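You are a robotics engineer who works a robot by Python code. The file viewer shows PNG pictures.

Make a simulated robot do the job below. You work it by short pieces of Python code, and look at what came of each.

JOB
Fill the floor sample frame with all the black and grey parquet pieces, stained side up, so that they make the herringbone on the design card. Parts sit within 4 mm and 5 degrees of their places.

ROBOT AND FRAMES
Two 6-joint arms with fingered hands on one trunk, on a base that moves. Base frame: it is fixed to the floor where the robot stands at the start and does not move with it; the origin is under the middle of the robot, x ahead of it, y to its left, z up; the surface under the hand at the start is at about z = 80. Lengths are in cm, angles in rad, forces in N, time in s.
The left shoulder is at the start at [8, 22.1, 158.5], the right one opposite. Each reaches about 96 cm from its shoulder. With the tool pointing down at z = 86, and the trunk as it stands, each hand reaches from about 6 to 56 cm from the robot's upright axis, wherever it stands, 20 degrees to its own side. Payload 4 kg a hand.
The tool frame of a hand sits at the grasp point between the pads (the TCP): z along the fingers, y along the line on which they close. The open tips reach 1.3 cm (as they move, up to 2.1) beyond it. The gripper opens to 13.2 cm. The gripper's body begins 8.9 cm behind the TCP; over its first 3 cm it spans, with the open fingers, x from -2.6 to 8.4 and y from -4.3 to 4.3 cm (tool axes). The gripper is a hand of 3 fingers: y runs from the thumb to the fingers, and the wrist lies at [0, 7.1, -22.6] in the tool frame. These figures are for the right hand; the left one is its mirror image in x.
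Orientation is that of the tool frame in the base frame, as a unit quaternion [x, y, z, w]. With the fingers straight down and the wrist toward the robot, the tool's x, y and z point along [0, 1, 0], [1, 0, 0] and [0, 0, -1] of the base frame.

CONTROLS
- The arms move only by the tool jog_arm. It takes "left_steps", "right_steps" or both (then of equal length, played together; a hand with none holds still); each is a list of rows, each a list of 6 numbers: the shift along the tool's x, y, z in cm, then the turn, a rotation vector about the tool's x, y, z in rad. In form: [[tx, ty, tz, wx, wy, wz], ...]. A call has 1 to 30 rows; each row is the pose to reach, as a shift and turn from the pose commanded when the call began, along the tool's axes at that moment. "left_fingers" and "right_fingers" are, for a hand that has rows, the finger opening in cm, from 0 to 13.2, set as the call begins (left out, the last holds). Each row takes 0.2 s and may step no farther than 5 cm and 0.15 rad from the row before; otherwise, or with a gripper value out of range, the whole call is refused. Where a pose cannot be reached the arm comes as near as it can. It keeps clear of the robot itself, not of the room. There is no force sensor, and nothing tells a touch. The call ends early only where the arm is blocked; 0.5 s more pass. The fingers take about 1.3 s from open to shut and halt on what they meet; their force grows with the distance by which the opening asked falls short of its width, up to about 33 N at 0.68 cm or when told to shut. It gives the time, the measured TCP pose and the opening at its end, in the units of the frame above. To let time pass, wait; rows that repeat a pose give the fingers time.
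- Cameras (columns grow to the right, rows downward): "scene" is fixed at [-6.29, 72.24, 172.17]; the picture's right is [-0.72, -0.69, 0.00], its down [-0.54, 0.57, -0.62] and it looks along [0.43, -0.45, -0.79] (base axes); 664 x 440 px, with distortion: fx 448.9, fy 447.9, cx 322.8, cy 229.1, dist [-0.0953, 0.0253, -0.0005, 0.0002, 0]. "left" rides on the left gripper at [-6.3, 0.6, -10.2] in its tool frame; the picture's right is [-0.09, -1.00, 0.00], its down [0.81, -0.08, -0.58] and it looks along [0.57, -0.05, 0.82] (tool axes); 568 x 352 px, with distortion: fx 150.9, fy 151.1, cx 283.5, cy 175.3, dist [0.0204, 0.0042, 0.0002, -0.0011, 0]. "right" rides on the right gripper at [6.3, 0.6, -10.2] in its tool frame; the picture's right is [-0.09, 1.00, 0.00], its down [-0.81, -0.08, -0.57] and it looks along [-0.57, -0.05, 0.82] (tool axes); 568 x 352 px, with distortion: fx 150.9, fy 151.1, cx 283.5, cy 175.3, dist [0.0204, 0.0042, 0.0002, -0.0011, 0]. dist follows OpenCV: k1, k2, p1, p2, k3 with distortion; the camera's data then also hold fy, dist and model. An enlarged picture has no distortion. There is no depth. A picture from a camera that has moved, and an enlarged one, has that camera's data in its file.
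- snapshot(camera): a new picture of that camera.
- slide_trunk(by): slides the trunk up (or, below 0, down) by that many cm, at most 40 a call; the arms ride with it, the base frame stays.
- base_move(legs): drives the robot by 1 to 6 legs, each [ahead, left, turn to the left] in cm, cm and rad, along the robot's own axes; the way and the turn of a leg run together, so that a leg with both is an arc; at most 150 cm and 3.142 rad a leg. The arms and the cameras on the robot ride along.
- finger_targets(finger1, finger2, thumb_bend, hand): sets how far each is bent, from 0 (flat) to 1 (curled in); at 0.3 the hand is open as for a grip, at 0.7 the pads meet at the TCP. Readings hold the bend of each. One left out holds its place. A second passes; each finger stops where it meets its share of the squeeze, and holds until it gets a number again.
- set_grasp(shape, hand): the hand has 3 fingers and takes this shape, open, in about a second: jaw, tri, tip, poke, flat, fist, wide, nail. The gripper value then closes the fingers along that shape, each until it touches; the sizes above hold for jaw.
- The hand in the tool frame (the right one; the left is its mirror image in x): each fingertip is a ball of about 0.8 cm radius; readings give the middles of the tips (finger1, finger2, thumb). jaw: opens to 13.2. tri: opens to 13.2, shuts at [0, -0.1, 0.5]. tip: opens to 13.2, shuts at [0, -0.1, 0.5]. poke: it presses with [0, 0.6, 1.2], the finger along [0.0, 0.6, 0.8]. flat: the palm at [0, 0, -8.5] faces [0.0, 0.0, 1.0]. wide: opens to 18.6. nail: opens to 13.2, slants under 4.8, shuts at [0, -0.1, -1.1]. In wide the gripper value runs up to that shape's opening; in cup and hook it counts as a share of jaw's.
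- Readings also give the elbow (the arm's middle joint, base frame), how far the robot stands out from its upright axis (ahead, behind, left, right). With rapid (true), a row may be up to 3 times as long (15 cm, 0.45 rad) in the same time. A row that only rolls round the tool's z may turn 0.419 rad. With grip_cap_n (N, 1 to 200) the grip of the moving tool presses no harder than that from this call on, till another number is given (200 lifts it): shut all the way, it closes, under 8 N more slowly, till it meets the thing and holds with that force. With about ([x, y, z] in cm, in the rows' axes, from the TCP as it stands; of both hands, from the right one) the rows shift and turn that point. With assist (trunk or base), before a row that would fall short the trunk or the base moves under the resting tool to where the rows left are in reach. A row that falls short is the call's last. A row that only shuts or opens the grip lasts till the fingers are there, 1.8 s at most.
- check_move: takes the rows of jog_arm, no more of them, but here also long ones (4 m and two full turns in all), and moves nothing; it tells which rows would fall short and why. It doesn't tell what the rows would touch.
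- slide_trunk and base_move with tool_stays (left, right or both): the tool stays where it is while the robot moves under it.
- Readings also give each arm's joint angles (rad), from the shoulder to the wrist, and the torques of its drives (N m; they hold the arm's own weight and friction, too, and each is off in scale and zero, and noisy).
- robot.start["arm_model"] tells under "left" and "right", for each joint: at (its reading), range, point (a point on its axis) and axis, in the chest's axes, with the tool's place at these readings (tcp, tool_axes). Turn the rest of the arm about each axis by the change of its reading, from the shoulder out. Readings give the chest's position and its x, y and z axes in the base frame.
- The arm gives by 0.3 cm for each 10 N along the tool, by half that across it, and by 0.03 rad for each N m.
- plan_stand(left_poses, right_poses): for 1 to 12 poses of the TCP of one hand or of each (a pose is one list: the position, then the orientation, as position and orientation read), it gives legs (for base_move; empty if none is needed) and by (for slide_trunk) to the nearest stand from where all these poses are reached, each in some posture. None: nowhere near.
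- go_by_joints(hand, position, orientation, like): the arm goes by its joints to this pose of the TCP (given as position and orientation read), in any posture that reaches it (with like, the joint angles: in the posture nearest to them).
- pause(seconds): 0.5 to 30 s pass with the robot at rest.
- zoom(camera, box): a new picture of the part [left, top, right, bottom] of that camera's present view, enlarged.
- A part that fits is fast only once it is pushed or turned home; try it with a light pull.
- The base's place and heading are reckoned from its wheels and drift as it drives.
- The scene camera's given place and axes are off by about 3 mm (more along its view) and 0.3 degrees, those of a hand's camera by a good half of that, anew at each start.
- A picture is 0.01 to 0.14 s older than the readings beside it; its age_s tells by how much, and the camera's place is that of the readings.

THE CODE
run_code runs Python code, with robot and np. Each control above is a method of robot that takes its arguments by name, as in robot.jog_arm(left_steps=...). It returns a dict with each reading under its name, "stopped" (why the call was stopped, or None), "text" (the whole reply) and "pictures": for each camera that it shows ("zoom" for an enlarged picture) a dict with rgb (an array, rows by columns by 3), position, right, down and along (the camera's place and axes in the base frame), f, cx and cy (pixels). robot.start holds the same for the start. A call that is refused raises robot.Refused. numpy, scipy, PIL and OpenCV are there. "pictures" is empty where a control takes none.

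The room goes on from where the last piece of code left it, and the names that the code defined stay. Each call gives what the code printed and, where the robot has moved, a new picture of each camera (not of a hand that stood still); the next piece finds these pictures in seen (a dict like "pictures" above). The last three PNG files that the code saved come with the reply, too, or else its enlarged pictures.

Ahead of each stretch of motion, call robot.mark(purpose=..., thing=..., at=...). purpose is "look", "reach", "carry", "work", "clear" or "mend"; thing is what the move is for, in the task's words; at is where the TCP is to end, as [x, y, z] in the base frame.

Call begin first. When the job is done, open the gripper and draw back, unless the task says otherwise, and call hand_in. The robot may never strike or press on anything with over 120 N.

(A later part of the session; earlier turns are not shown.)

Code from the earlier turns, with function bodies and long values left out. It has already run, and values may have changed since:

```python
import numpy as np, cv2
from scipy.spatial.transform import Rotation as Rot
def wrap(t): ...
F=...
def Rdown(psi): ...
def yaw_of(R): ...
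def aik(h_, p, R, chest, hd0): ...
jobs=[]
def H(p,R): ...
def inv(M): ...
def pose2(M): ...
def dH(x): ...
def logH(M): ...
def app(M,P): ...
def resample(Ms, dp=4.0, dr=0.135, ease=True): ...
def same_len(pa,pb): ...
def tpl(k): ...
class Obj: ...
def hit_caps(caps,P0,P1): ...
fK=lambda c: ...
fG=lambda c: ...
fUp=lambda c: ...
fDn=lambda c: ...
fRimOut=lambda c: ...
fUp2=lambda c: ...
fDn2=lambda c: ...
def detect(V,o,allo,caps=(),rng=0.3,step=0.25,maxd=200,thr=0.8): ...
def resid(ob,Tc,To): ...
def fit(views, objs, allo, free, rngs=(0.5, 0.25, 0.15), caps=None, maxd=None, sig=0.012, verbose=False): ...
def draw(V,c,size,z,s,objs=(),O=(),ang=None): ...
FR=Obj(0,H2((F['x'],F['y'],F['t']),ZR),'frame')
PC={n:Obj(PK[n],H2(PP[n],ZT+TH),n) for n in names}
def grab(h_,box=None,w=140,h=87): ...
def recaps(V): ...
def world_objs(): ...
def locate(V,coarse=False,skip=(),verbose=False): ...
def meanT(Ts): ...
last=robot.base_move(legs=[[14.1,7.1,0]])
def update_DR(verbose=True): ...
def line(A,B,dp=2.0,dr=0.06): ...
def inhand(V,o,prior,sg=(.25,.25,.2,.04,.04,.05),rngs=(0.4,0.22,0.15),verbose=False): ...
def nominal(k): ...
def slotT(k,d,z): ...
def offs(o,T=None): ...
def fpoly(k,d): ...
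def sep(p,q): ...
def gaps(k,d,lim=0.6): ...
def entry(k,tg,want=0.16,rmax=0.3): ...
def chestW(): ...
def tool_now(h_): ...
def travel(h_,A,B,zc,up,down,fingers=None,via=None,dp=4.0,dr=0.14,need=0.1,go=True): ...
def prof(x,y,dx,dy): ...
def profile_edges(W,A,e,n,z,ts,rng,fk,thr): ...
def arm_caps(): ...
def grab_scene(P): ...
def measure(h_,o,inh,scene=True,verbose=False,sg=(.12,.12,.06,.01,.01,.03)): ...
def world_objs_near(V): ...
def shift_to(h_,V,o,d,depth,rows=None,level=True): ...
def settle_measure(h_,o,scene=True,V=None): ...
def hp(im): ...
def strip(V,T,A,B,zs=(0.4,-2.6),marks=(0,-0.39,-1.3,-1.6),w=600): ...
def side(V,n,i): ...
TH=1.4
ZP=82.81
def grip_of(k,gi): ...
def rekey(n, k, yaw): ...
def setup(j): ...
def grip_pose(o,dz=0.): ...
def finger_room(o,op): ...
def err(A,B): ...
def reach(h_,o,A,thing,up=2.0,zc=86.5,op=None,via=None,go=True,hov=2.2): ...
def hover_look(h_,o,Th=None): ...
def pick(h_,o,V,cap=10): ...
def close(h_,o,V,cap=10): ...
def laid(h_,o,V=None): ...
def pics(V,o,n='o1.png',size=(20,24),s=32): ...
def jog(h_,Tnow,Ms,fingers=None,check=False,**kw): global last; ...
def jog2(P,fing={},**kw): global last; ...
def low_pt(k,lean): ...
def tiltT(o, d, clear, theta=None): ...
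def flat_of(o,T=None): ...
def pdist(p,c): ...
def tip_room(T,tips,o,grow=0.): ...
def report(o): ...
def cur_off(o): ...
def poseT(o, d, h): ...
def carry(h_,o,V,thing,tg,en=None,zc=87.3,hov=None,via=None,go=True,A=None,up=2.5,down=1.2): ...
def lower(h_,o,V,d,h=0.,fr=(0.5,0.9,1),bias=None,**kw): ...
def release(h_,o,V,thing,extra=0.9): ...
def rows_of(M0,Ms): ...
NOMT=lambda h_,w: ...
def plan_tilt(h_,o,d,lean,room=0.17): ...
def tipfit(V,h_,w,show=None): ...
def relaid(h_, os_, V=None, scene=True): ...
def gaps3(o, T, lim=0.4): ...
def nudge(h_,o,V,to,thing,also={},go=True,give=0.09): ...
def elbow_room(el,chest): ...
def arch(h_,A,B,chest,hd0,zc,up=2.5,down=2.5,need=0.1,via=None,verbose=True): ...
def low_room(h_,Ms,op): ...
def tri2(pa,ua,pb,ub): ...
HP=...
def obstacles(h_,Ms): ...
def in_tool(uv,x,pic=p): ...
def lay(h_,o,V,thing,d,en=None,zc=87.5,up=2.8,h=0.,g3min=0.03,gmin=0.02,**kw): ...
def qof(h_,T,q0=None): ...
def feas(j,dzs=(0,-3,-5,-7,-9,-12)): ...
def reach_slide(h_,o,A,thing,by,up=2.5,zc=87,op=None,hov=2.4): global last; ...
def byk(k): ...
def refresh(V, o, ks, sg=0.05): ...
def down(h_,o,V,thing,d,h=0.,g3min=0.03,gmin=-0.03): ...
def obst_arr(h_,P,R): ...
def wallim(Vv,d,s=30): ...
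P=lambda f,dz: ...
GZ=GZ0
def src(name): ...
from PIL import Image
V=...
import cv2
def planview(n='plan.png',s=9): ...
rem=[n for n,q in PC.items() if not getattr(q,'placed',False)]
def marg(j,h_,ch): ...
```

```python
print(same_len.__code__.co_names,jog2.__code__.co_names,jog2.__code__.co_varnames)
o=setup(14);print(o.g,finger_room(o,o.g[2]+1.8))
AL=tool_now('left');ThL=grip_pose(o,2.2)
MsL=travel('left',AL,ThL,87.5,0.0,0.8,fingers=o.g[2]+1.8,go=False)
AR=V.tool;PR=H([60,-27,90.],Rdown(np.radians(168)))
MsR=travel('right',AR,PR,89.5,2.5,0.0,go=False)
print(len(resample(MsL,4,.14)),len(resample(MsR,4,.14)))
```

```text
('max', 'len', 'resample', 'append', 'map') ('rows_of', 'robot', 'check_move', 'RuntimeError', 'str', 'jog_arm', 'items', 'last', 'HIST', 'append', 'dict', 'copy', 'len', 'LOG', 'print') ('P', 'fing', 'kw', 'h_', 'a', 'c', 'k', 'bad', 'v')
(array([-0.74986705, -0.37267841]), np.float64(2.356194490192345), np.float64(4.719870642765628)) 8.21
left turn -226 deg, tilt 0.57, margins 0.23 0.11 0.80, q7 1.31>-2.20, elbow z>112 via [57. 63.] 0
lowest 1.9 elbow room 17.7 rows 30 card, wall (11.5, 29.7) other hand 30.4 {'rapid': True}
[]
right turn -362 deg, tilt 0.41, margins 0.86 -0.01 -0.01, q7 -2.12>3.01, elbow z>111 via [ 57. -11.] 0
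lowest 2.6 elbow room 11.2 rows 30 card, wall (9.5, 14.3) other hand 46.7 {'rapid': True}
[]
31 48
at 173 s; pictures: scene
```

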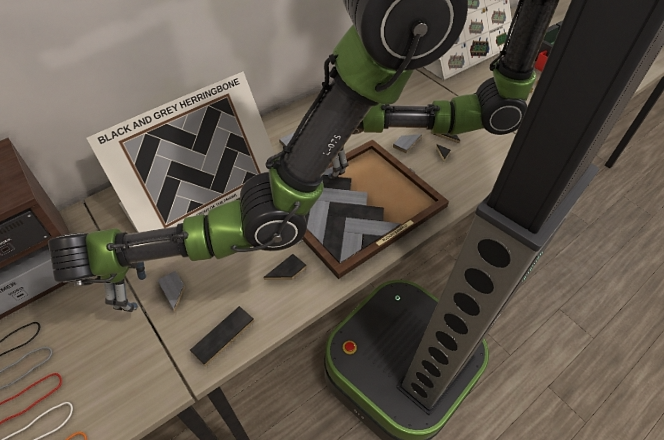

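```python
feas(15);print(marg(15,'left',chestW()),marg(14,'left',chestW()))
for p in ([60,-27,90.],[58,-24,90.],[55,-25,90.]):
    print(p,[(y,)+tuple(np.round([aik('right',np.array(p),Rdown(np.radians(y)),chestW(),0.)[0][6],aik('right',np.array(p),Rdown(np.radians(y)),chestW(),0.)[1]],2)) for y in (110,120,130,140,150)])
print(HP.round(1))
```

```text
15 L2 12 1 79 -144 L  -0.70/ 0.60  0.04/ 0.59  0.12/ 0.54  0.05/ 0.49 -0.01/ 0.45 -0.10/ 0.38 
                     R  -10.48/ 0.11 -9.87/ 0.09 -9.49/ 0.08 -9.12/ 0.07 -8.77/ 0.06 -8.27/ 0.05
[(0.06837384362477006, 0.614183337988949, 29.445144956287443), (0.47273215869248864, -1.5794214132804256, 13.743228528506158)] [(0.8294018133510792, -2.172568186648921, 17.648556471185287), (0.23966072547758666, 1.2612376716991343, 17.378296174028616)]
[60, -27, 90.0] [(110, np.float64(-2.06), np.float64(0.62)), (120, np.float64(-2.22), np.float64(0.73)), (130, np.float64(-2.41), np.float64(0.6)), (140, np.float64(-2.61), np.float64(0.39)), (150, np.float64(-2.84), np.float64(0.16))]
[58, -24, 90.0] [(110, np.float64(-1.99), np.float64(0.58)), (120, np.float64(-2.15), np.float64(0.68)), (130, np.float64(-2.33), np.float64(0.67)), (140, np.float64(-2.53), np.float64(0.47)), (150, np.float64(-2.75), np.float64(0.25))]
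[55, -25, 90.0] [(110, np.float64(-2.02), np.float64(0.6)), (120, np.float64(-2.19), np.float64(0.63)), (130, np.float64(-2.37), np.float64(0.61)), (140, np.float64(-2.58), np.float64(0.43)), (150, np.float64(-2.81), np.float64(0.2))]
[[  0.    4.2   0.5   1. ]
 [  0.   -4.2   0.5   1. ]
 [  0.    5.9  -4.    1.5]
 [  0.   -5.9  -4.    1.5]
 [  0.    0.  -11.    4.6]
 [  6.6   0.6 -11.8   2. ]
 [  0.    3.  -17.    5. ]
 [  0.    7.1 -22.6   7. ]]
at 173 s; pictures: none, as the robot has not moved
```

```python
PR=H([58,-25,90.],Rdown(np.radians(135)))
MsR=travel('right',AR,PR,89.5,2.5,0.0,go=False)
RL,RR=same_len(MsL,MsR) 
print(len(RL),len(RR))
st=lambda A,R:np.array([logH(inv(a)@b) for a,b in zip([A]+R[:-1],R)])
for A_0,R_ in ((AL,RL),(AR,RR)):
    s=st(A_0,R_);print(np.linalg.norm(s[:,:3],axis=1).max(),np.linalg.norm(s[:,3:],axis=1).max())
print(np.array([M[:3,3] for M in RR[:8]]).round(1))
```

```text
right turn -35 deg, tilt 0.00, margins 0.86 0.53 0.54, q7 -2.12>-2.46, elbow z>111 via [59. -9.] 0
lowest 2.6 elbow room 9.5 rows 10 card, wall (9.5, 17.7) other hand 47.6 {}
[]
32 32
0.896841541411528 0.13460567833720533
1.1256128777657632 0.0345071819235698
[[53.9  5.6 84.9]
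 [53.9  5.6 86. ]
 [53.9  5.5 87.1]
 [54.2  4.8 87.9]
 [54.5  3.8 88.3]
 [54.8  2.8 88.6]
 [55.1  1.7 88.8]
 [55.4  0.6 89. ]]
at 173 s; pictures: scene
```

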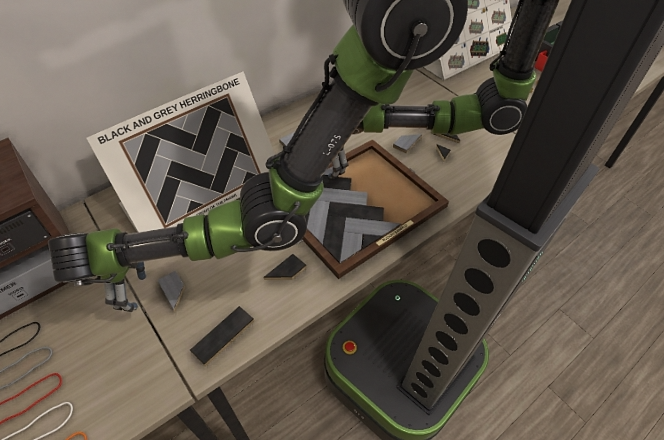

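```python
def resn(Ms,n,dp=4.0,dr=0.14):
    c=[0]
    for A,B in zip(Ms[:-1],Ms[1:]):
        d=logH(inv(A)@B);c.append(c[-1]+max(np.linalg.norm(d[:3])/dp,np.linalg.norm(d[3:])/dr)+1e-9)
    c=np.array(c);v=np.ones(n);v[0]=0.5;v[-1]=0.3;s=np.cumsum(v)/v.sum()*c[-1];out=[]
    for x in s:
        i=min(np.searchsorted(c,x,side='right')-1,len(Ms)-2);f=(x-c[i])/(c[i+1]-c[i]);out.append(Ms[i]@dH(logH(inv(Ms[i])@Ms[i+1])*min(f,1)))
    return out
RL=resn(MsL,30);RR=resn(MsR,16);RR=RR+[RR[-1]]*14
for A_0,R_ in ((AL,RL),(AR,RR)):
    s=st(A_0,R_);print(np.linalg.norm(s[:,:3],axis=1).max(),np.linalg.norm(s[:,3:],axis=1).max())
robot.mark(purpose='reach',thing='short grey piece',at=grip_pose(o)[:3,3].tolist())
jog2({'left':(AL,RL),'right':(AR,RR)},{'left':o.g[2]+1.8})
V=hover_look('left',o,ThL);pics(V,o)
```

```text
0.9099741490849003 0.14398743682160442
2.3406866591847804 0.05737855182737249
locate left n 152 med 0.004 sd [0.0309 0.0131 0.0251 0.0008 0.0023 0.0006] world-read [ 0.173 -0.178  0.002] [0.0004 0.0016 0.0029]
  hover err [ 0.246  0.012 -0.06   0.002 -0.003  0.002]
  piece refit [ 0.001 -0.     0.   ] 94 0.003
at 180 s; pictures: scene, right, left, o1.png
```

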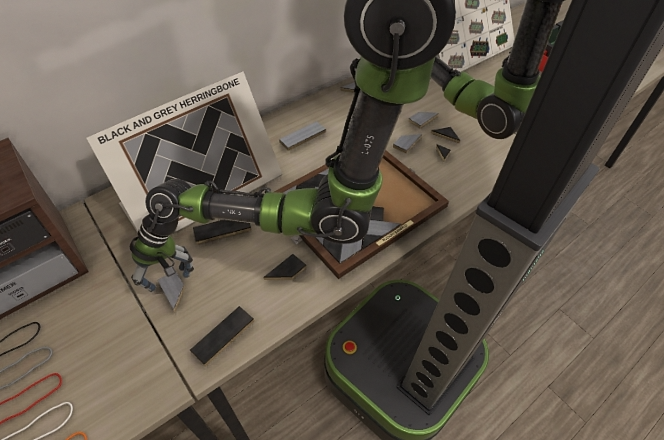

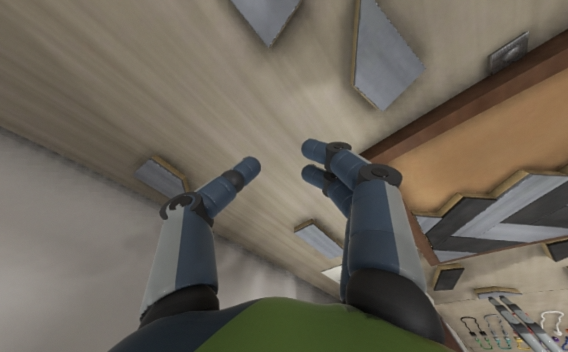

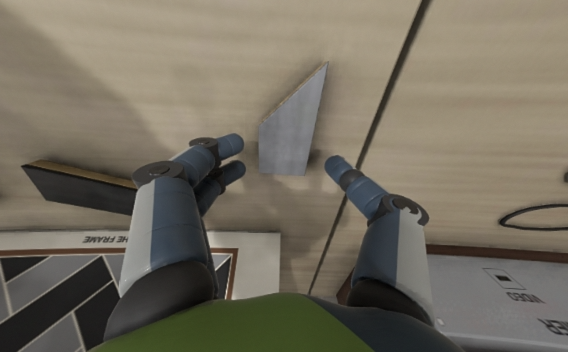

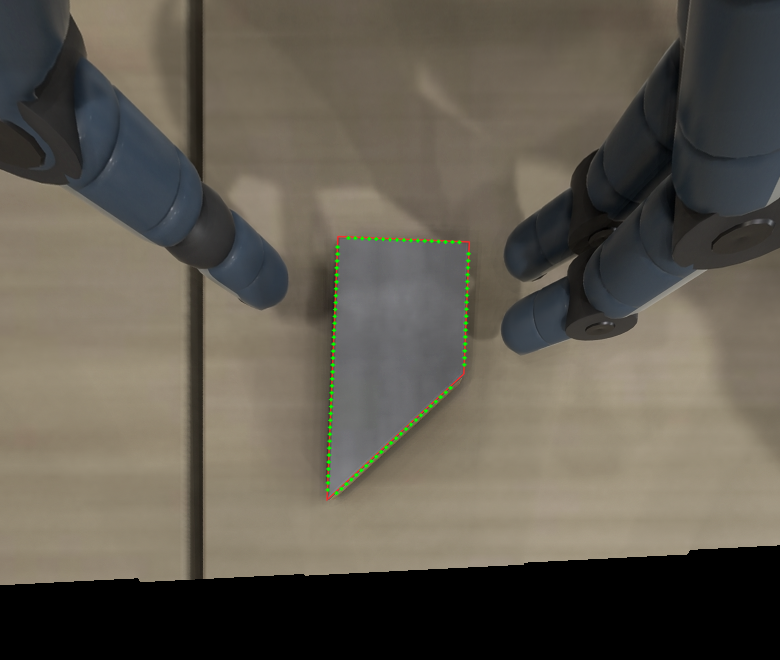

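```python
o.g=(o.g[0]+0.35*np.array([1,1])/2**.5,o.g[1],o.g[2])
V=pick('left',o,V,10);pics(V,o)
if o.held:
    for d in ([0.15,-0.15,0],[0.2,-0.15,0],[0.18,-0.12,0],[0.2,-0.2,0]): print(d,gaps(12,d))
    plan_tilt('left',o,[0.2,-0.15,0],[1,-1])
```

```text
locate left n 159 med 0.003 sd [0.0245 0.0114 0.0235 0.0007 0.0021 0.0007] world-read [-0.052 -0.104  0.044] [0.0007 0.0028 0.003 ]
  grip pose err [ 0.003 -0.063  0.142  0.002 -0.001  0.002]
NOT CLOSED
Traceback (most recent call last):
  File "code114", line 2, in <module>
    V=pick('left',o,V,10);pics(V,o)
                          ~~~~^^^^^
AttributeError: 'View' object has no attribute 'O'
at 182 s; pictures: scene, left, 1872_zoom.png, 1873_zoom.png, 1874_zoom.png
```

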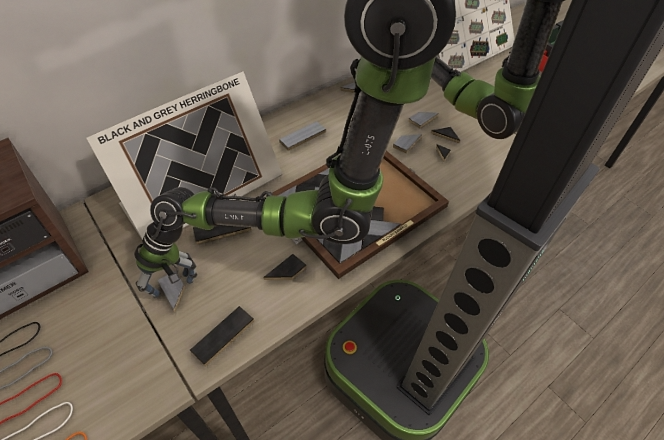

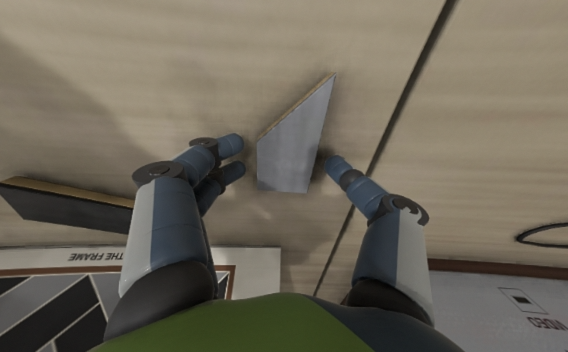

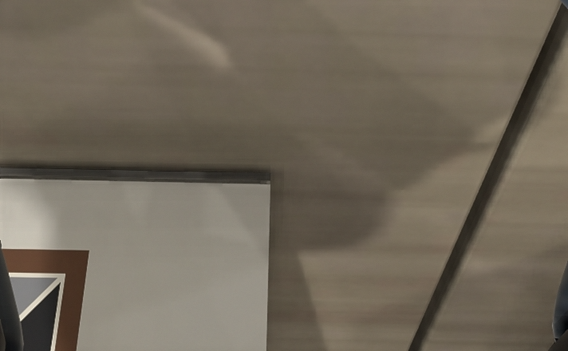

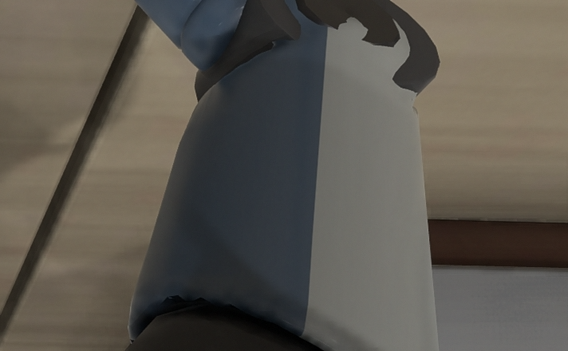

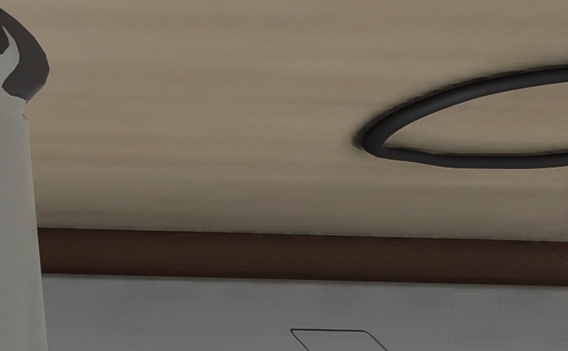

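```python
print(V.tool[2,3]-GZ,V.read[2,3]-GZ)
A=V.tool;B=A.copy();B[2,3]-=0.11
jog('left',A,[B]);V=grab('left');locate(V);e=err(V.tool,grip_pose(o));print(e)
if abs(e[2])<0.1:
    V=close('left',o,V,10);pics(V,o)
    for d in ([0.15,-0.15,0],[0.2,-0.15,0],[0.18,-0.12,0],[0.2,-0.2,0]): print(d,gaps(12,d))
    plan_tilt('left',o,[0.2,-0.15,0],[1,-1])
```

```text
0.14151082086755196 0.09799999999999898
locate left n 155 med 0.003 sd [0.0239 0.0114 0.0235 0.0007 0.002  0.0007] world-read [-0.004 -0.168 -0.096] [0.0001 0.0022 0.0035]
[-0.04  -0.077 -0.048  0.002  0.     0.003]
locate left n 65 med 0.005 sd [0.0815 0.1138 0.0792 0.0021 0.0024 0.0031] world-read [ 0.016 -0.212 -0.071] [0.0021 0.0029 0.0025]
  grip 4.41 hand moved [ 0.03  -0.024  0.004  0.002 -0.001 -0.001]
piece L2 n 74 med 0.003 sd [0.0122 0.0089 0.0185 0.0039 0.0037 0.0022] moved [-0.004 -0.118  0.033  0.001 -0.002 -0.001] top z 81.605 tips z [-0.3  -0.32 -0.09]
[0.15, -0.15, 0] {'b': 0.233, 10: 0.2, 11: 0.055}
[0.2, -0.15, 0] {'b': 0.233, 10: 0.235, 11: 0.091}
[0.18, -0.12, 0] {'b': 0.203, 10: 0.242, 11: 0.055}
[0.2, -0.2, 0] {'b': 0.283, 10: 0.2, 11: 0.126}
theta 0.23 clear 0.14 tip room [0.2  0.19 0.25] [0.37 0.32 0.12] q [-0.71  0.08  0.    1.47  0.45 -1.65  1.36] margin 0.35
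at 184 s; pictures: scene, left, o1.png
```

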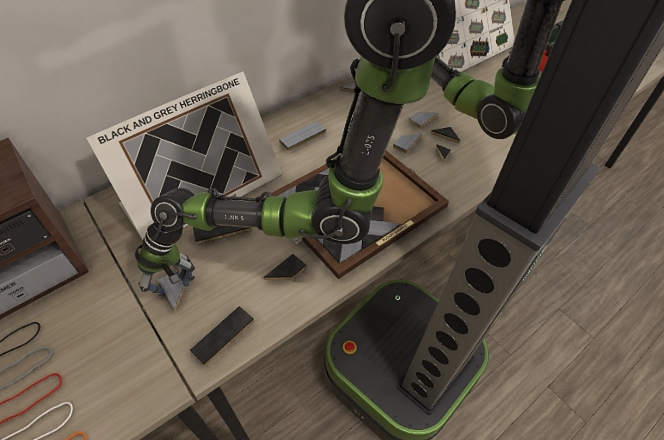

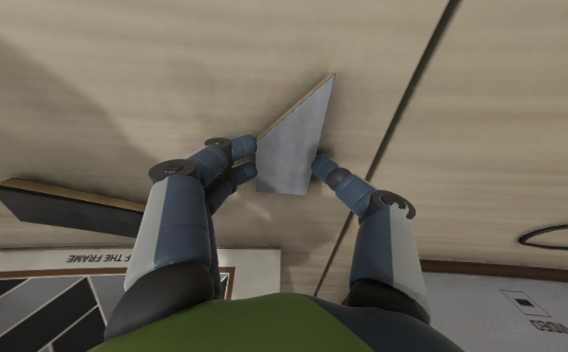

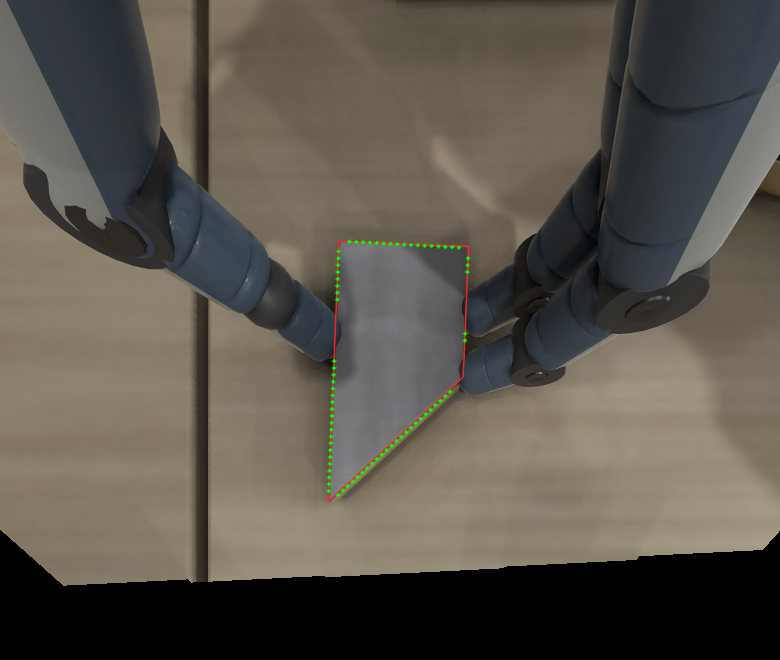

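```python
d=[0.14,-0.24,0];print(gaps(12,d));plan_tilt('left',o,d,[1,-1])
V=carry('left',o,V,'short grey piece',d,en=[0.22,-0.24,0],zc=88.0,up=2.8);pics(V,o)
```

```text
{'b': 0.323, 10: 0.129, 11: 0.112}
theta 0.23 clear 0.14 tip room [0.2  0.19 0.25] [0.35 0.32 0.12] q [-0.71  0.08  0.    1.47  0.45 -1.65  1.36] margin 0.35
entry [ 0.22 -0.24  0.  ] {'b': 0.323, 10: 0.186, 11: 0.169} target {'b': 0.323, 10: 0.129, 11: 0.112}
left turn 137 deg, tilt 0.35, margins 0.85 0.11 0.31, q7 -2.16>1.38, elbow z>111 via [58. 15.] 0
lowest 1.4 elbow room 9.9 rows 21 card, wall (7.7, 26.7) other hand 8.6 {}
locate left n 208 med 0.006 sd [0.0133 0.0153 0.0146 0.0004 0.0006 0.0007] world-read [-0.01   0.147  0.142] [-0.0001 -0.0006  0.0038]
  piece: hand-only [ 0.38  -0.797 -0.002] scene pts 0 edges [('l', 0, 17, -0.001), ('l', 1, 28, 0.001), ('l', 2, 24, -0.001), ('l', 3, 3, 0.008)] slip [-0.003  0.006 -0.003 -0.002 -0.002  0.   ] grip 4.42
  flat offset [ 0.123 -0.537 -0.002] corners over floor [3.05 1.99 2.   3.05] gaps {10: -0.086, 11: 0.317}
  tip room [2.01 1.98 2.15]
  hover err [-0.277  0.148  0.146 -0.002  0.001 -0.002]
at 189 s; pictures: scene, left, o1.png
```

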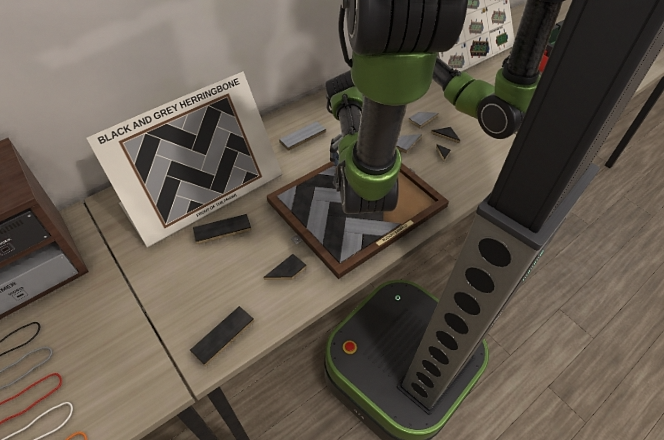

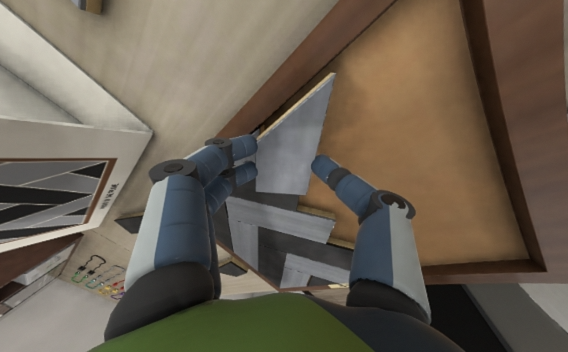

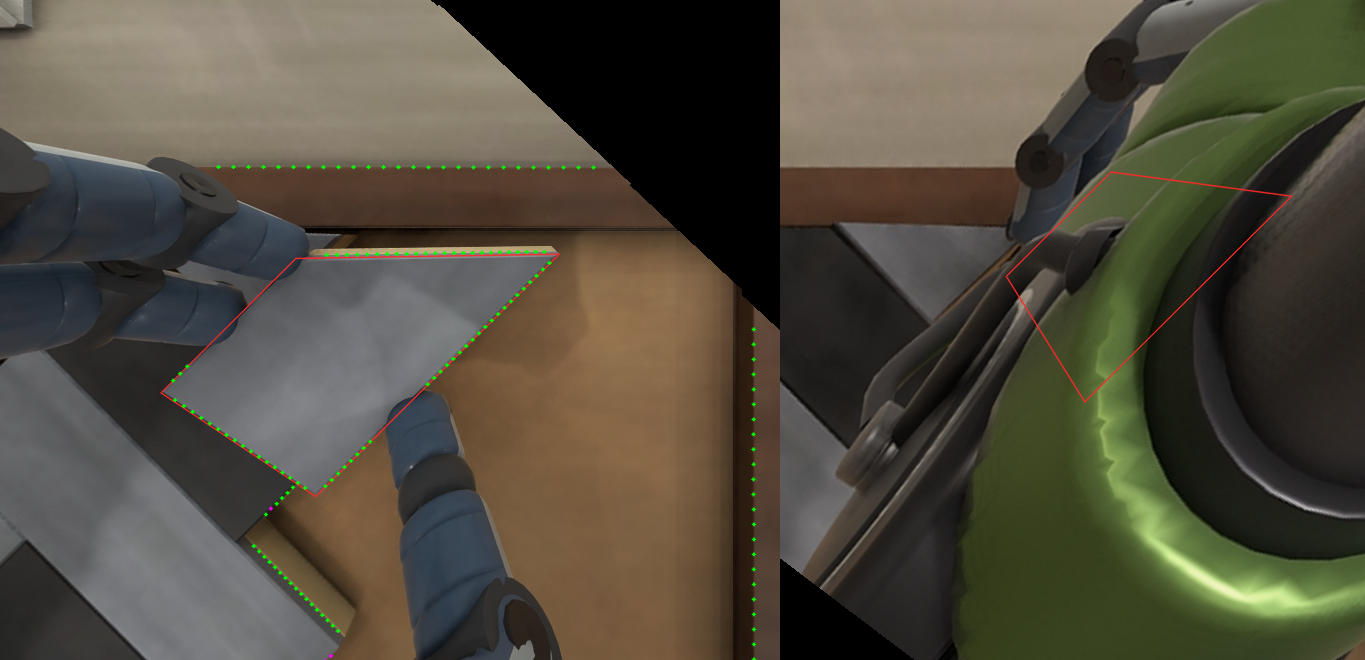

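```python
def lower(h_,o,V,d,h=0.,fr=((0.85,0.3),(1,0.8),(1,1)),**kw):
    B=poseT(o,d,h)@inv(o.inh);A=V.tool;Ms=[]
    x=Rot.from_matrix(A[:3,:3].T@B[:3,:3]).as_rotvec();dp=B[:3,3]-A[:3,3]
    for f_ in fr:
        a,s=f_ if isinstance(f_,tuple) else (min(1,f_*1.6),f_)
        Ms.append(H(A[:3,3]+dp*[a,a,s],A[:3,:3]@Rot.from_rotvec(x*a).as_matrix()))
    jog(h_,A,Ms,**kw)
    V=measure(h_,o,o.inh.copy());print('  asked',np.r_[dp,x].round(3),'err',err(V.tool,B),'torq',last[h_+'_joint torques']);return V
V=lower('left',o,V,[0.18,-0.27,0],h=0.03,fr=((0.95,0.22),(1,0.75),(1,1)))
print(gaps3(o,o.T));pics(V,o)
```

```text
locate left n 125 med 0.007 sd [0.0216 0.0198 0.022  0.0008 0.0019 0.0013] world-read [0.031 0.122 0.038] [-0.0005 -0.001   0.0023]
  piece: hand-only [ 0.36  -0.516 -0.003] scene pts 0 edges [('l', 0, 17, -0.0), ('l', 1, 28, -0.0), ('l', 2, 24, -0.0)] slip [-0.001 -0.002 -0.002 -0.001 -0.001  0.   ] grip 4.42
  flat offset [ 0.107 -0.254 -0.003] corners over floor [1.22 0.17 0.2  1.23] gaps {'b': 0.334, 10: 0.103, 11: 0.102}
  tip room [0.2  0.16 0.33]
  asked [ 0.246 -0.107 -1.815 -0.005  0.001 -0.002] err [ 0.035  0.081  0.002 -0.005  0.002 -0.003] torq [-0.08, 9.33, 0.27, 9.62, 0.46, -0.09, 0.04]
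{'b': 0.353, 10: 0.1, 11: 0.219}
at 190 s; pictures: scene, left, o1.png
```

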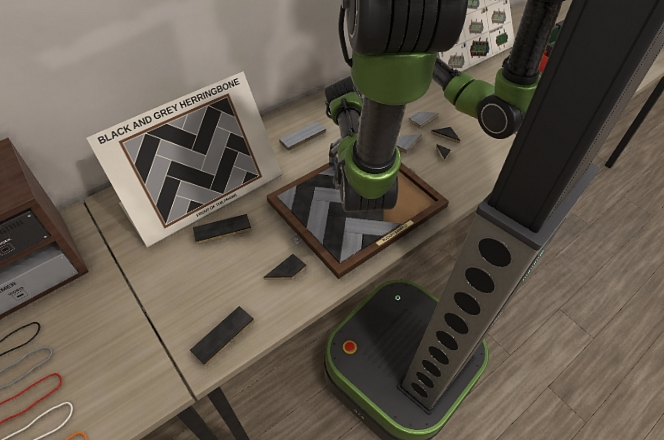

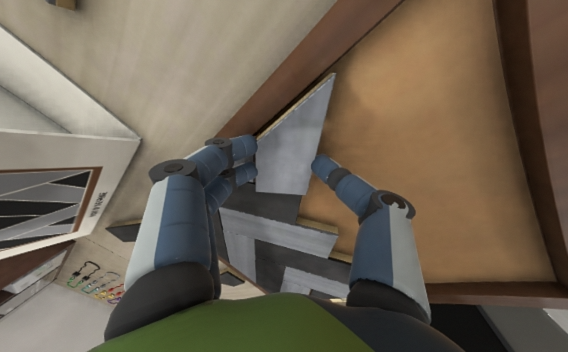

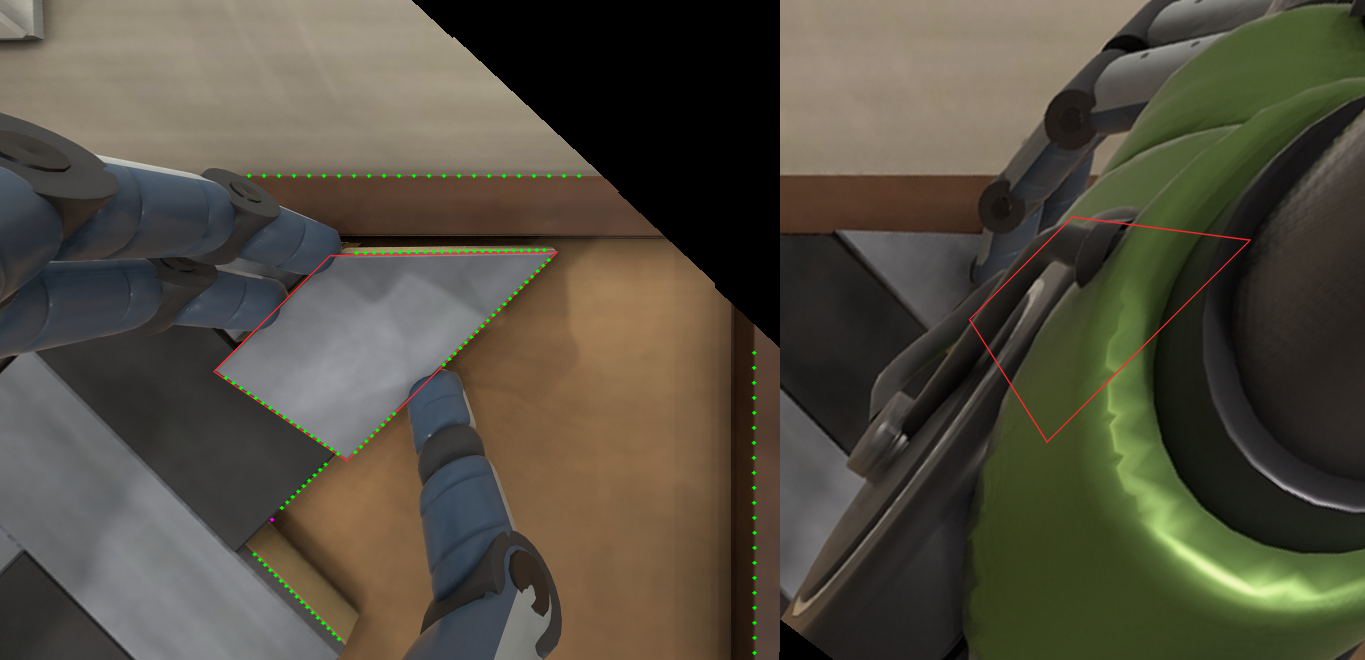

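```python
V=release('left',o,V,'short grey piece');pics(V,o)
nudge('left',o,V,[-0.04,-0.04,0],'short grey piece',go=False,give=0.12)
```

```text
locate left n 130 med 0.008 sd [0.0214 0.018  0.0216 0.0006 0.0019 0.0013] world-read [0.038 0.121 0.018] [-0.0007 -0.0012  0.0024]
  free fit: top [0.01 0.01 0.   0.  ] sd z [0.15 0.03 0.03]
  laid L2 12 sd [0.008 0.012 0.002] edges [('l', 1, 36, 0.0), ('l', 2, 24, 0.0)]
  offset [ 0.27  -0.457  0.017] gaps {'b': 0.446, 10: 0.026, 11: 0.342}
  shift on release [ 0.163 -0.202  0.02 ]
gap [0.446] tip heights [2.62 2.61 1.1 ] move [-0.711  0.817] tip room [0.39 0.34 0.14] [0.68 0.34 0.14]
at 192 s; pictures: scene, left, o1.png
```

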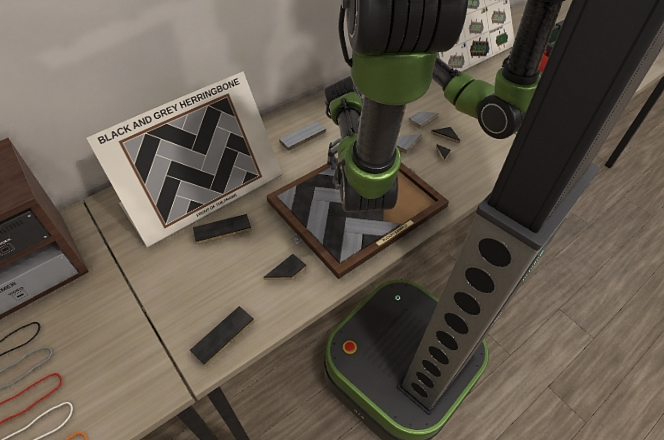

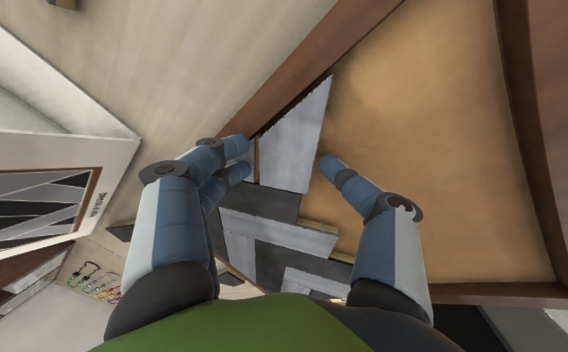

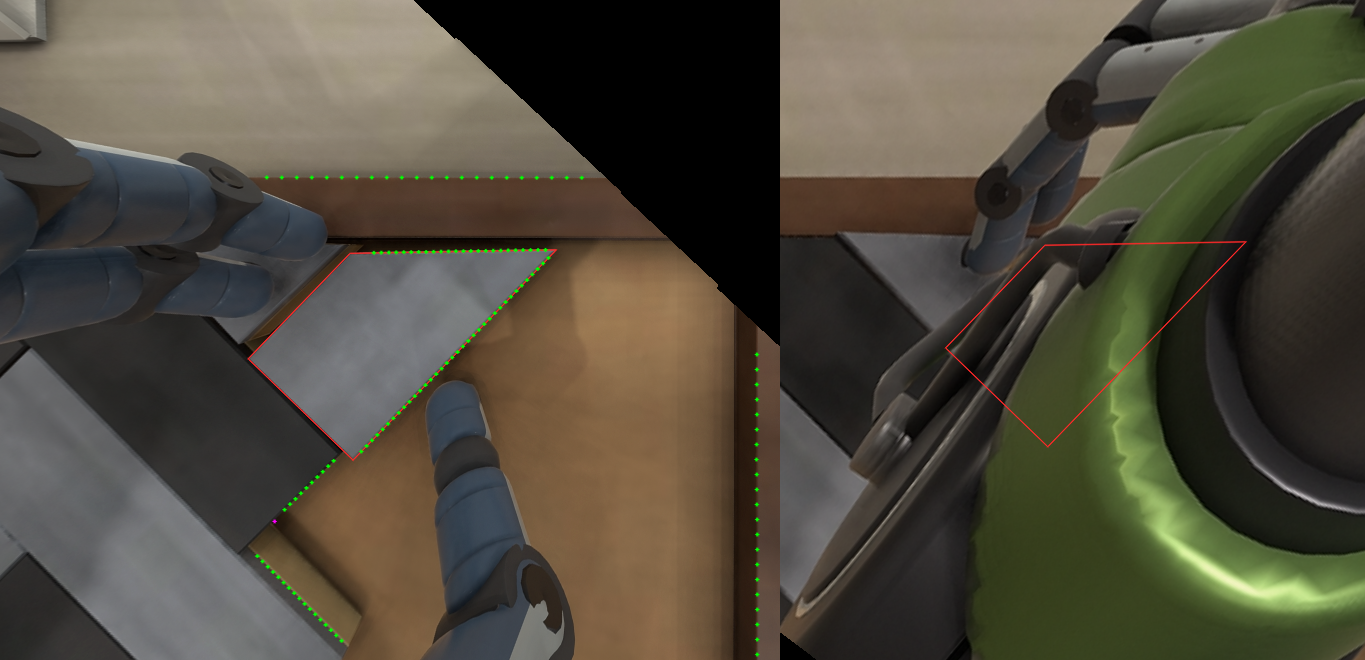

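```python
V=nudge('left',o,V,[-0.06,-0.04,0],'short grey piece',also={byk(11):[0.04,-0.02,-0.01]},give=0.12);pics(V,o)
```

```text
gap [0.446] tip heights [2.62 2.61 1.1 ] move [-0.731  0.817] tip room [0.39 0.34 0.14] [0.68 0.34 0.14]
locate left n 105 med 0.008 sd [0.0296 0.0209 0.0256 0.0006 0.0022 0.0015] world-read [0.056 0.166 0.015] [-0.0007  0.0022  0.0059]
   L2 12 offset [-0.086 -0.054  0.002] sd [0.008 0.013 0.002] gaps {'b': 0.126, 10: 0.094, 11: -0.014} [('l', 1, 27, -0.0), ('l', 2, 24, -0.0)]
   R7 11 offset [ 0.04  -0.035 -0.005] sd [0.027 0.148 0.005] gaps {'b': 0.101, 12: -0.014, 10: 0.193} [('l', 2, 4, 0.0), ('s', 2, 11, 0.0)]
  hand err [-0.143  0.033 -0.033 -0.     0.003  0.003]
at 192 s; pictures: scene, left, o1.png
```

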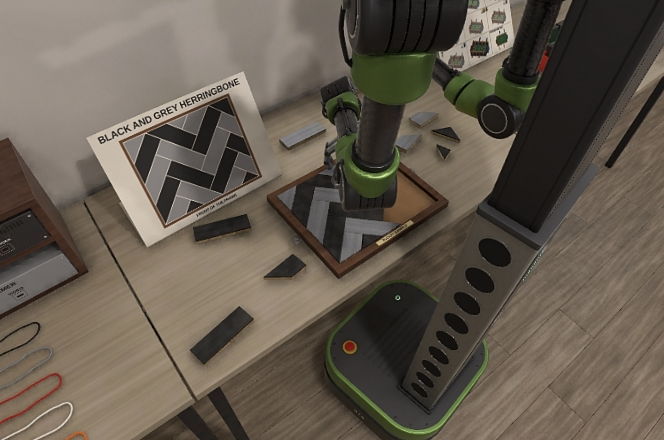

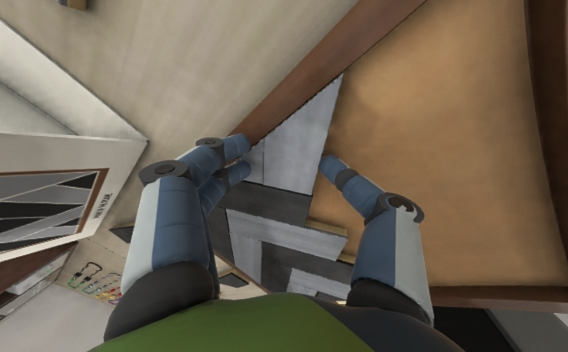

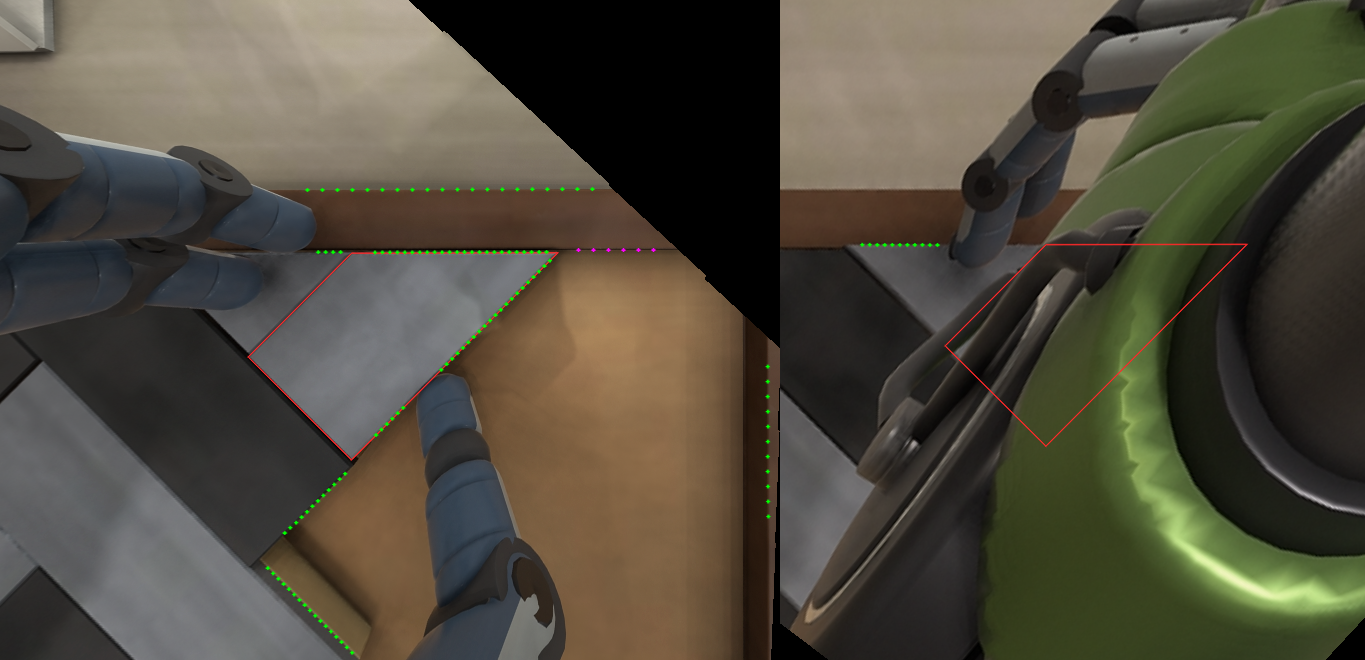

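```python
byk(11).T=slotT(11,[-0.02,-0.035,-0.005],ZP)
o=setup(6);print(o.g)
V=reach('left',o,V.tool,'black plank',up=2.6,zc=87.0);pics(V,o)
```

```text
(array([ 0., -0.]), np.float64(2.356194490192345), np.float64(4.719870642765627))
finger room 9.0
left turn 116 deg, tilt 0.00, margins 0.34 0.28 0.85, q7 1.33>2.15, elbow z>111 via [62. 28.] 0
lowest 1.2 elbow room 13.6 rows 17 card, wall (2.7, 21.8) other hand 9.8 {}
locate left n 172 med 0.003 sd [0.024  0.0234 0.0215 0.0015 0.0016 0.0009] world-read [-0.067 -0.141  0.038] [-0.002   0.0006  0.0009]
  hover err [ 0.1   -0.222  0.206  0.005 -0.002 -0.   ]
  piece refit [-0.001 -0.002  0.   ] 144 0.003
at 197 s; pictures: scene, left, o1.png
```

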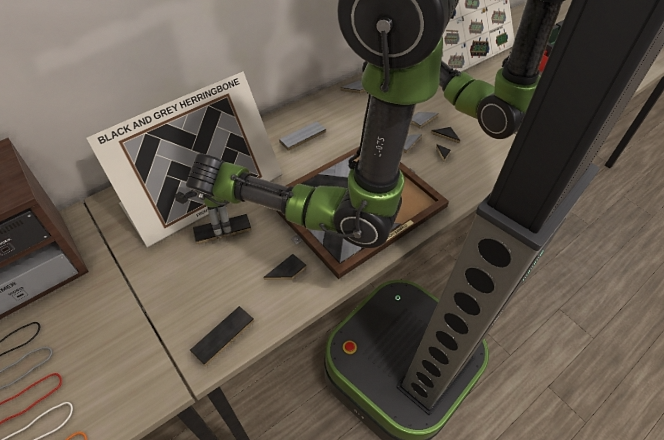

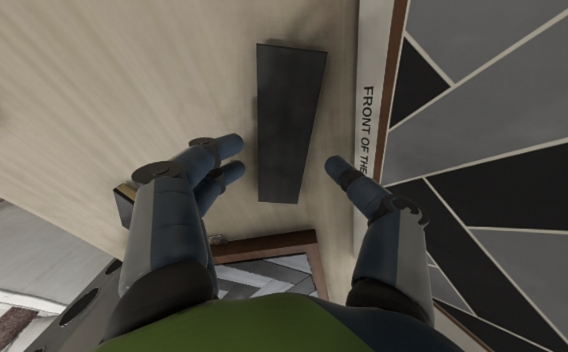

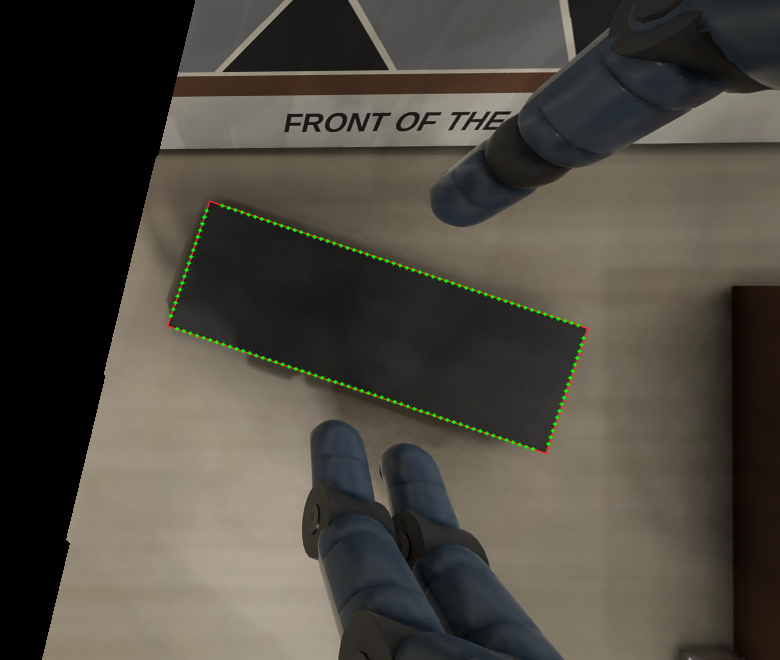

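```python
print(obstacles('left',[grip_pose(o)]),obst_arr('left',grip_pose(o)[None,:3,3],grip_pose(o)[None,:3,:3]))
V=pick('left',o,V,10)
if o.held:
    pics(V,o)
    for d in ([0.15,-0.25,0],[0.2,-0.25,0],[0.2,-0.2,0],[0.22,-0.18,0]): print(d,gaps(13,d))
    plan_tilt('left',o,[0.2,-0.2,0],[1,-1])
```

```text
(1.5, 24.0) (array([1.52739833]), array([23.95916343]))
locate left n 175 med 0.004 sd [0.0137 0.0164 0.0193 0.0011 0.0011 0.0008] world-read [-0.094 -0.099  0.094] [-0.0004 -0.0013  0.0005]
  grip pose err [ 0.064 -0.018  0.052  0.002 -0.005 -0.001]
locate left n 38 med 0.001 sd [0.0702 0.0755 0.0465 0.0023 0.0021 0.0028] world-read [-0.168 -0.139  0.059] [-0.001   0.0005  0.0019]
  grip 4.44 hand moved [-0.094 -0.05  -0.065 -0.001  0.002  0.001]
piece L1 n 119 med 0.003 sd [0.006  0.0083 0.013  0.0026 0.0033 0.0009] moved [-0.023 -0.067 -0.03  -0.002  0.002  0.004] top z 81.542 tips z [-0.15 -0.16  0.04]
[0.15, -0.25, 0] {'b': 0.35, 12: 0.379, 10: 0.199, 9: 0.095}
[0.2, -0.25, 0] {'b': 0.35, 12: 0.414, 10: 0.234, 9: 0.13}
[0.2, -0.2, 0] {'b': 0.3, 12: 0.379, 10: 0.199, 9: 0.165}
[0.22, -0.18, 0] {'b': 0.28, 12: 0.379, 10: 0.199, 9: 0.194}
theta 0.23 clear 0.06 tip room [0.23 0.22 0.26] [0.34 0.33 0.13] q [-0.83  0.03  0.    1.53  0.46 -1.61  1.46] margin 0.40
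at 200 s; pictures: scene, left, o1.png
```

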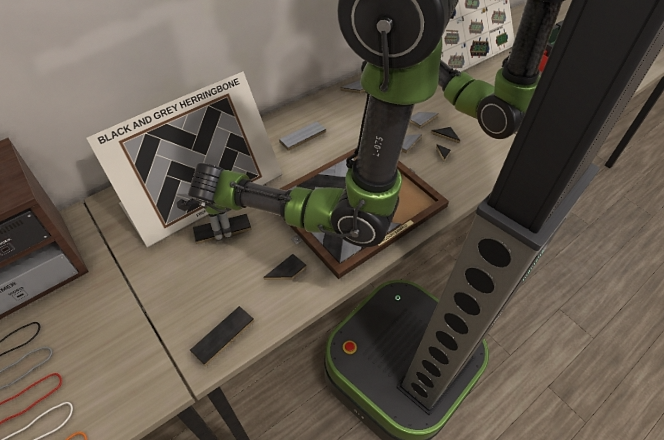

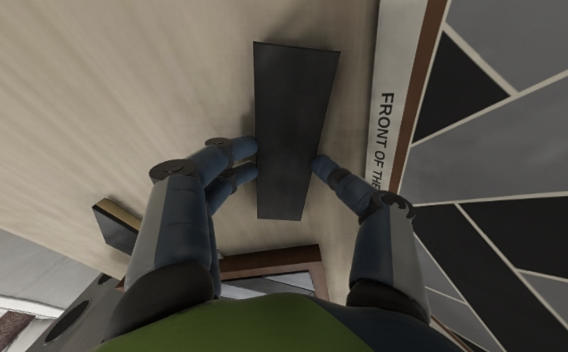

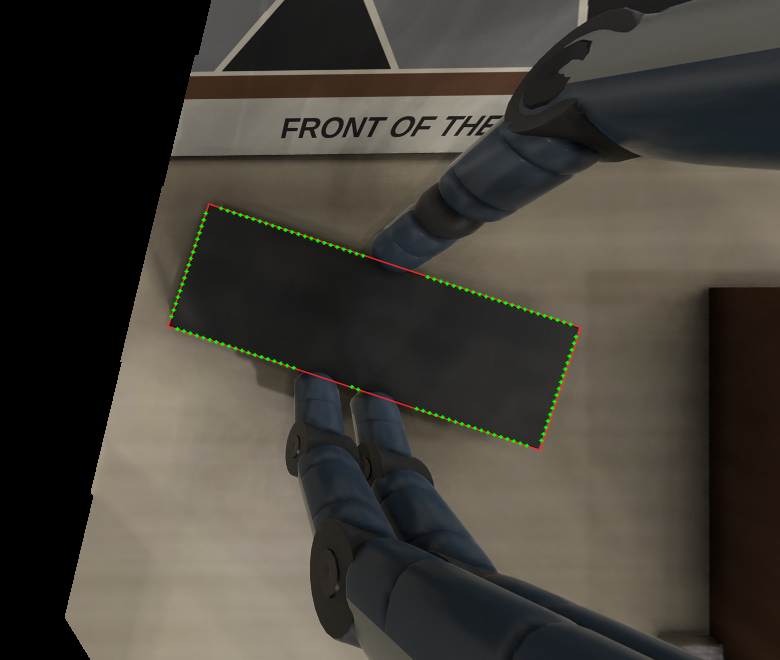

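```python
d=[0.16,-0.16,0];print(gaps(13,d));plan_tilt('left',o,d,[1,-1]);o.clear=0.1
Th=poseT(o,[0.25,-0.15,0],1.7)@inv(o.inh)
Ms=travel('left',V.tool,Th,87.5,2.8,1.2,go=False)
M_=np.array(Ms);print(obst_arr('left',M_[:,:3,3],M_[:,:3,:3])[0][::4].round(1))
def piece_clear(o,Ms):
    # least distance of the held piece to the card, and its least height over laid tops while over the frame
    ub=np.array([np.cos(F['t']),np.sin(F['t']),0]);hb=np.cross([0,0,1],ub);v=hb*np.cos(1.018)+np.array([0,0,1])*np.sin(1.018);n=np.cross(ub,v)
    p=tpl(o.k);P=np.r_[np.c_[p,np.zeros(len(p))],np.c_[p,-TH*np.ones(len(p))]];X=np.array([app(M@o.inh,P) for M in Ms]);d=X-np.array([70.0,55.2,80.3]);a=d@ub;b=d@v
    card=np.sqrt((a-np.clip(a,0,42.5))**2+(b-np.clip(b,0,33))**2+(d@n)**2).min()
    return round(float(card),1),(X[2:-1,:,2].min()-ZP).round(1)
print(piece_clear(o,Ms))
```

```text
{'b': 0.26, 12: 0.323, 10: 0.142, 9: 0.165}
theta 0.23 clear 0.06 tip room [0.22 0.21 0.26] [0.34 0.33 0.13] q [-0.82  0.03  0.    1.53  0.46 -1.61  1.45] margin 0.40
left turn -117 deg, tilt 0.00, margins 0.89 0.33 0.35, q7 2.12>1.48, elbow z>111 via [58. 17.] 0
lowest 1.3 elbow room 12.4 rows 17 card, wall (1.5, 23.9) other hand 7.2 {}
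[]
[ 1.5  3.4  3.9  4.4  4.9  5.6  6.5  7.5  8.8 10.4 11.  12.2 14.  15.7 17.1 17.8]
(1.8, np.float64(0.4))
at 200 s; pictures: scene
```

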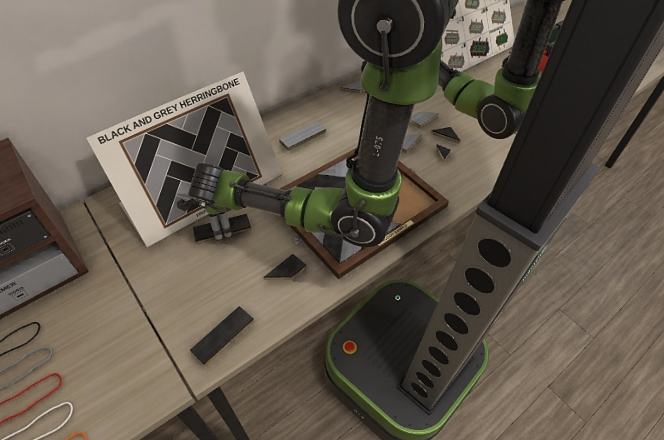

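```python
V=carry('left',o,V,'black plank',d,en=[0.25,-0.12,0],zc=87.8,up=3.0);pics(V,o)
```

```text
entry [ 0.25 -0.12  0.  ] {'b': 0.22, 12: 0.358, 10: 0.177, 9: 0.257} target {'b': 0.26, 12: 0.323, 10: 0.142, 9: 0.165}
left turn -117 deg, tilt 0.00, margins 0.89 0.33 0.35, q7 2.12>1.48, elbow z>111 via [58. 17.] 0
lowest 1.5 elbow room 12.4 rows 17 card, wall (1.5, 23.9) other hand 7.2 {}
locate left n 214 med 0.007 sd [0.0228 0.0165 0.0189 0.0006 0.001  0.0006] world-read [-0.035  0.218  0.093] [-0.0025 -0.0024  0.0043]
  piece: hand-only [ 0.233 -0.409 -0.001] scene pts 0 edges [('l', 0, 17, 0.002), ('l', 1, 46, -0.001), ('l', 2, 14, 0.001), ('l', 3, 30, -0.002)] slip [ 0.024 -0.005 -0.026  0.006  0.005 -0.001] grip 4.44
  flat offset [-0.046 -0.129 -0.001] corners over floor [3.02 1.91 1.91 3.02] gaps {'b': 0.232, 12: 0.153, 10: -0.028, 9: 0.043}
  tip room [2.11 2.03 2.27]
  hover err [ 0.03   0.306  0.152 -0.001  0.001  0.   ]
at 204 s; pictures: scene, left, o1.png
```

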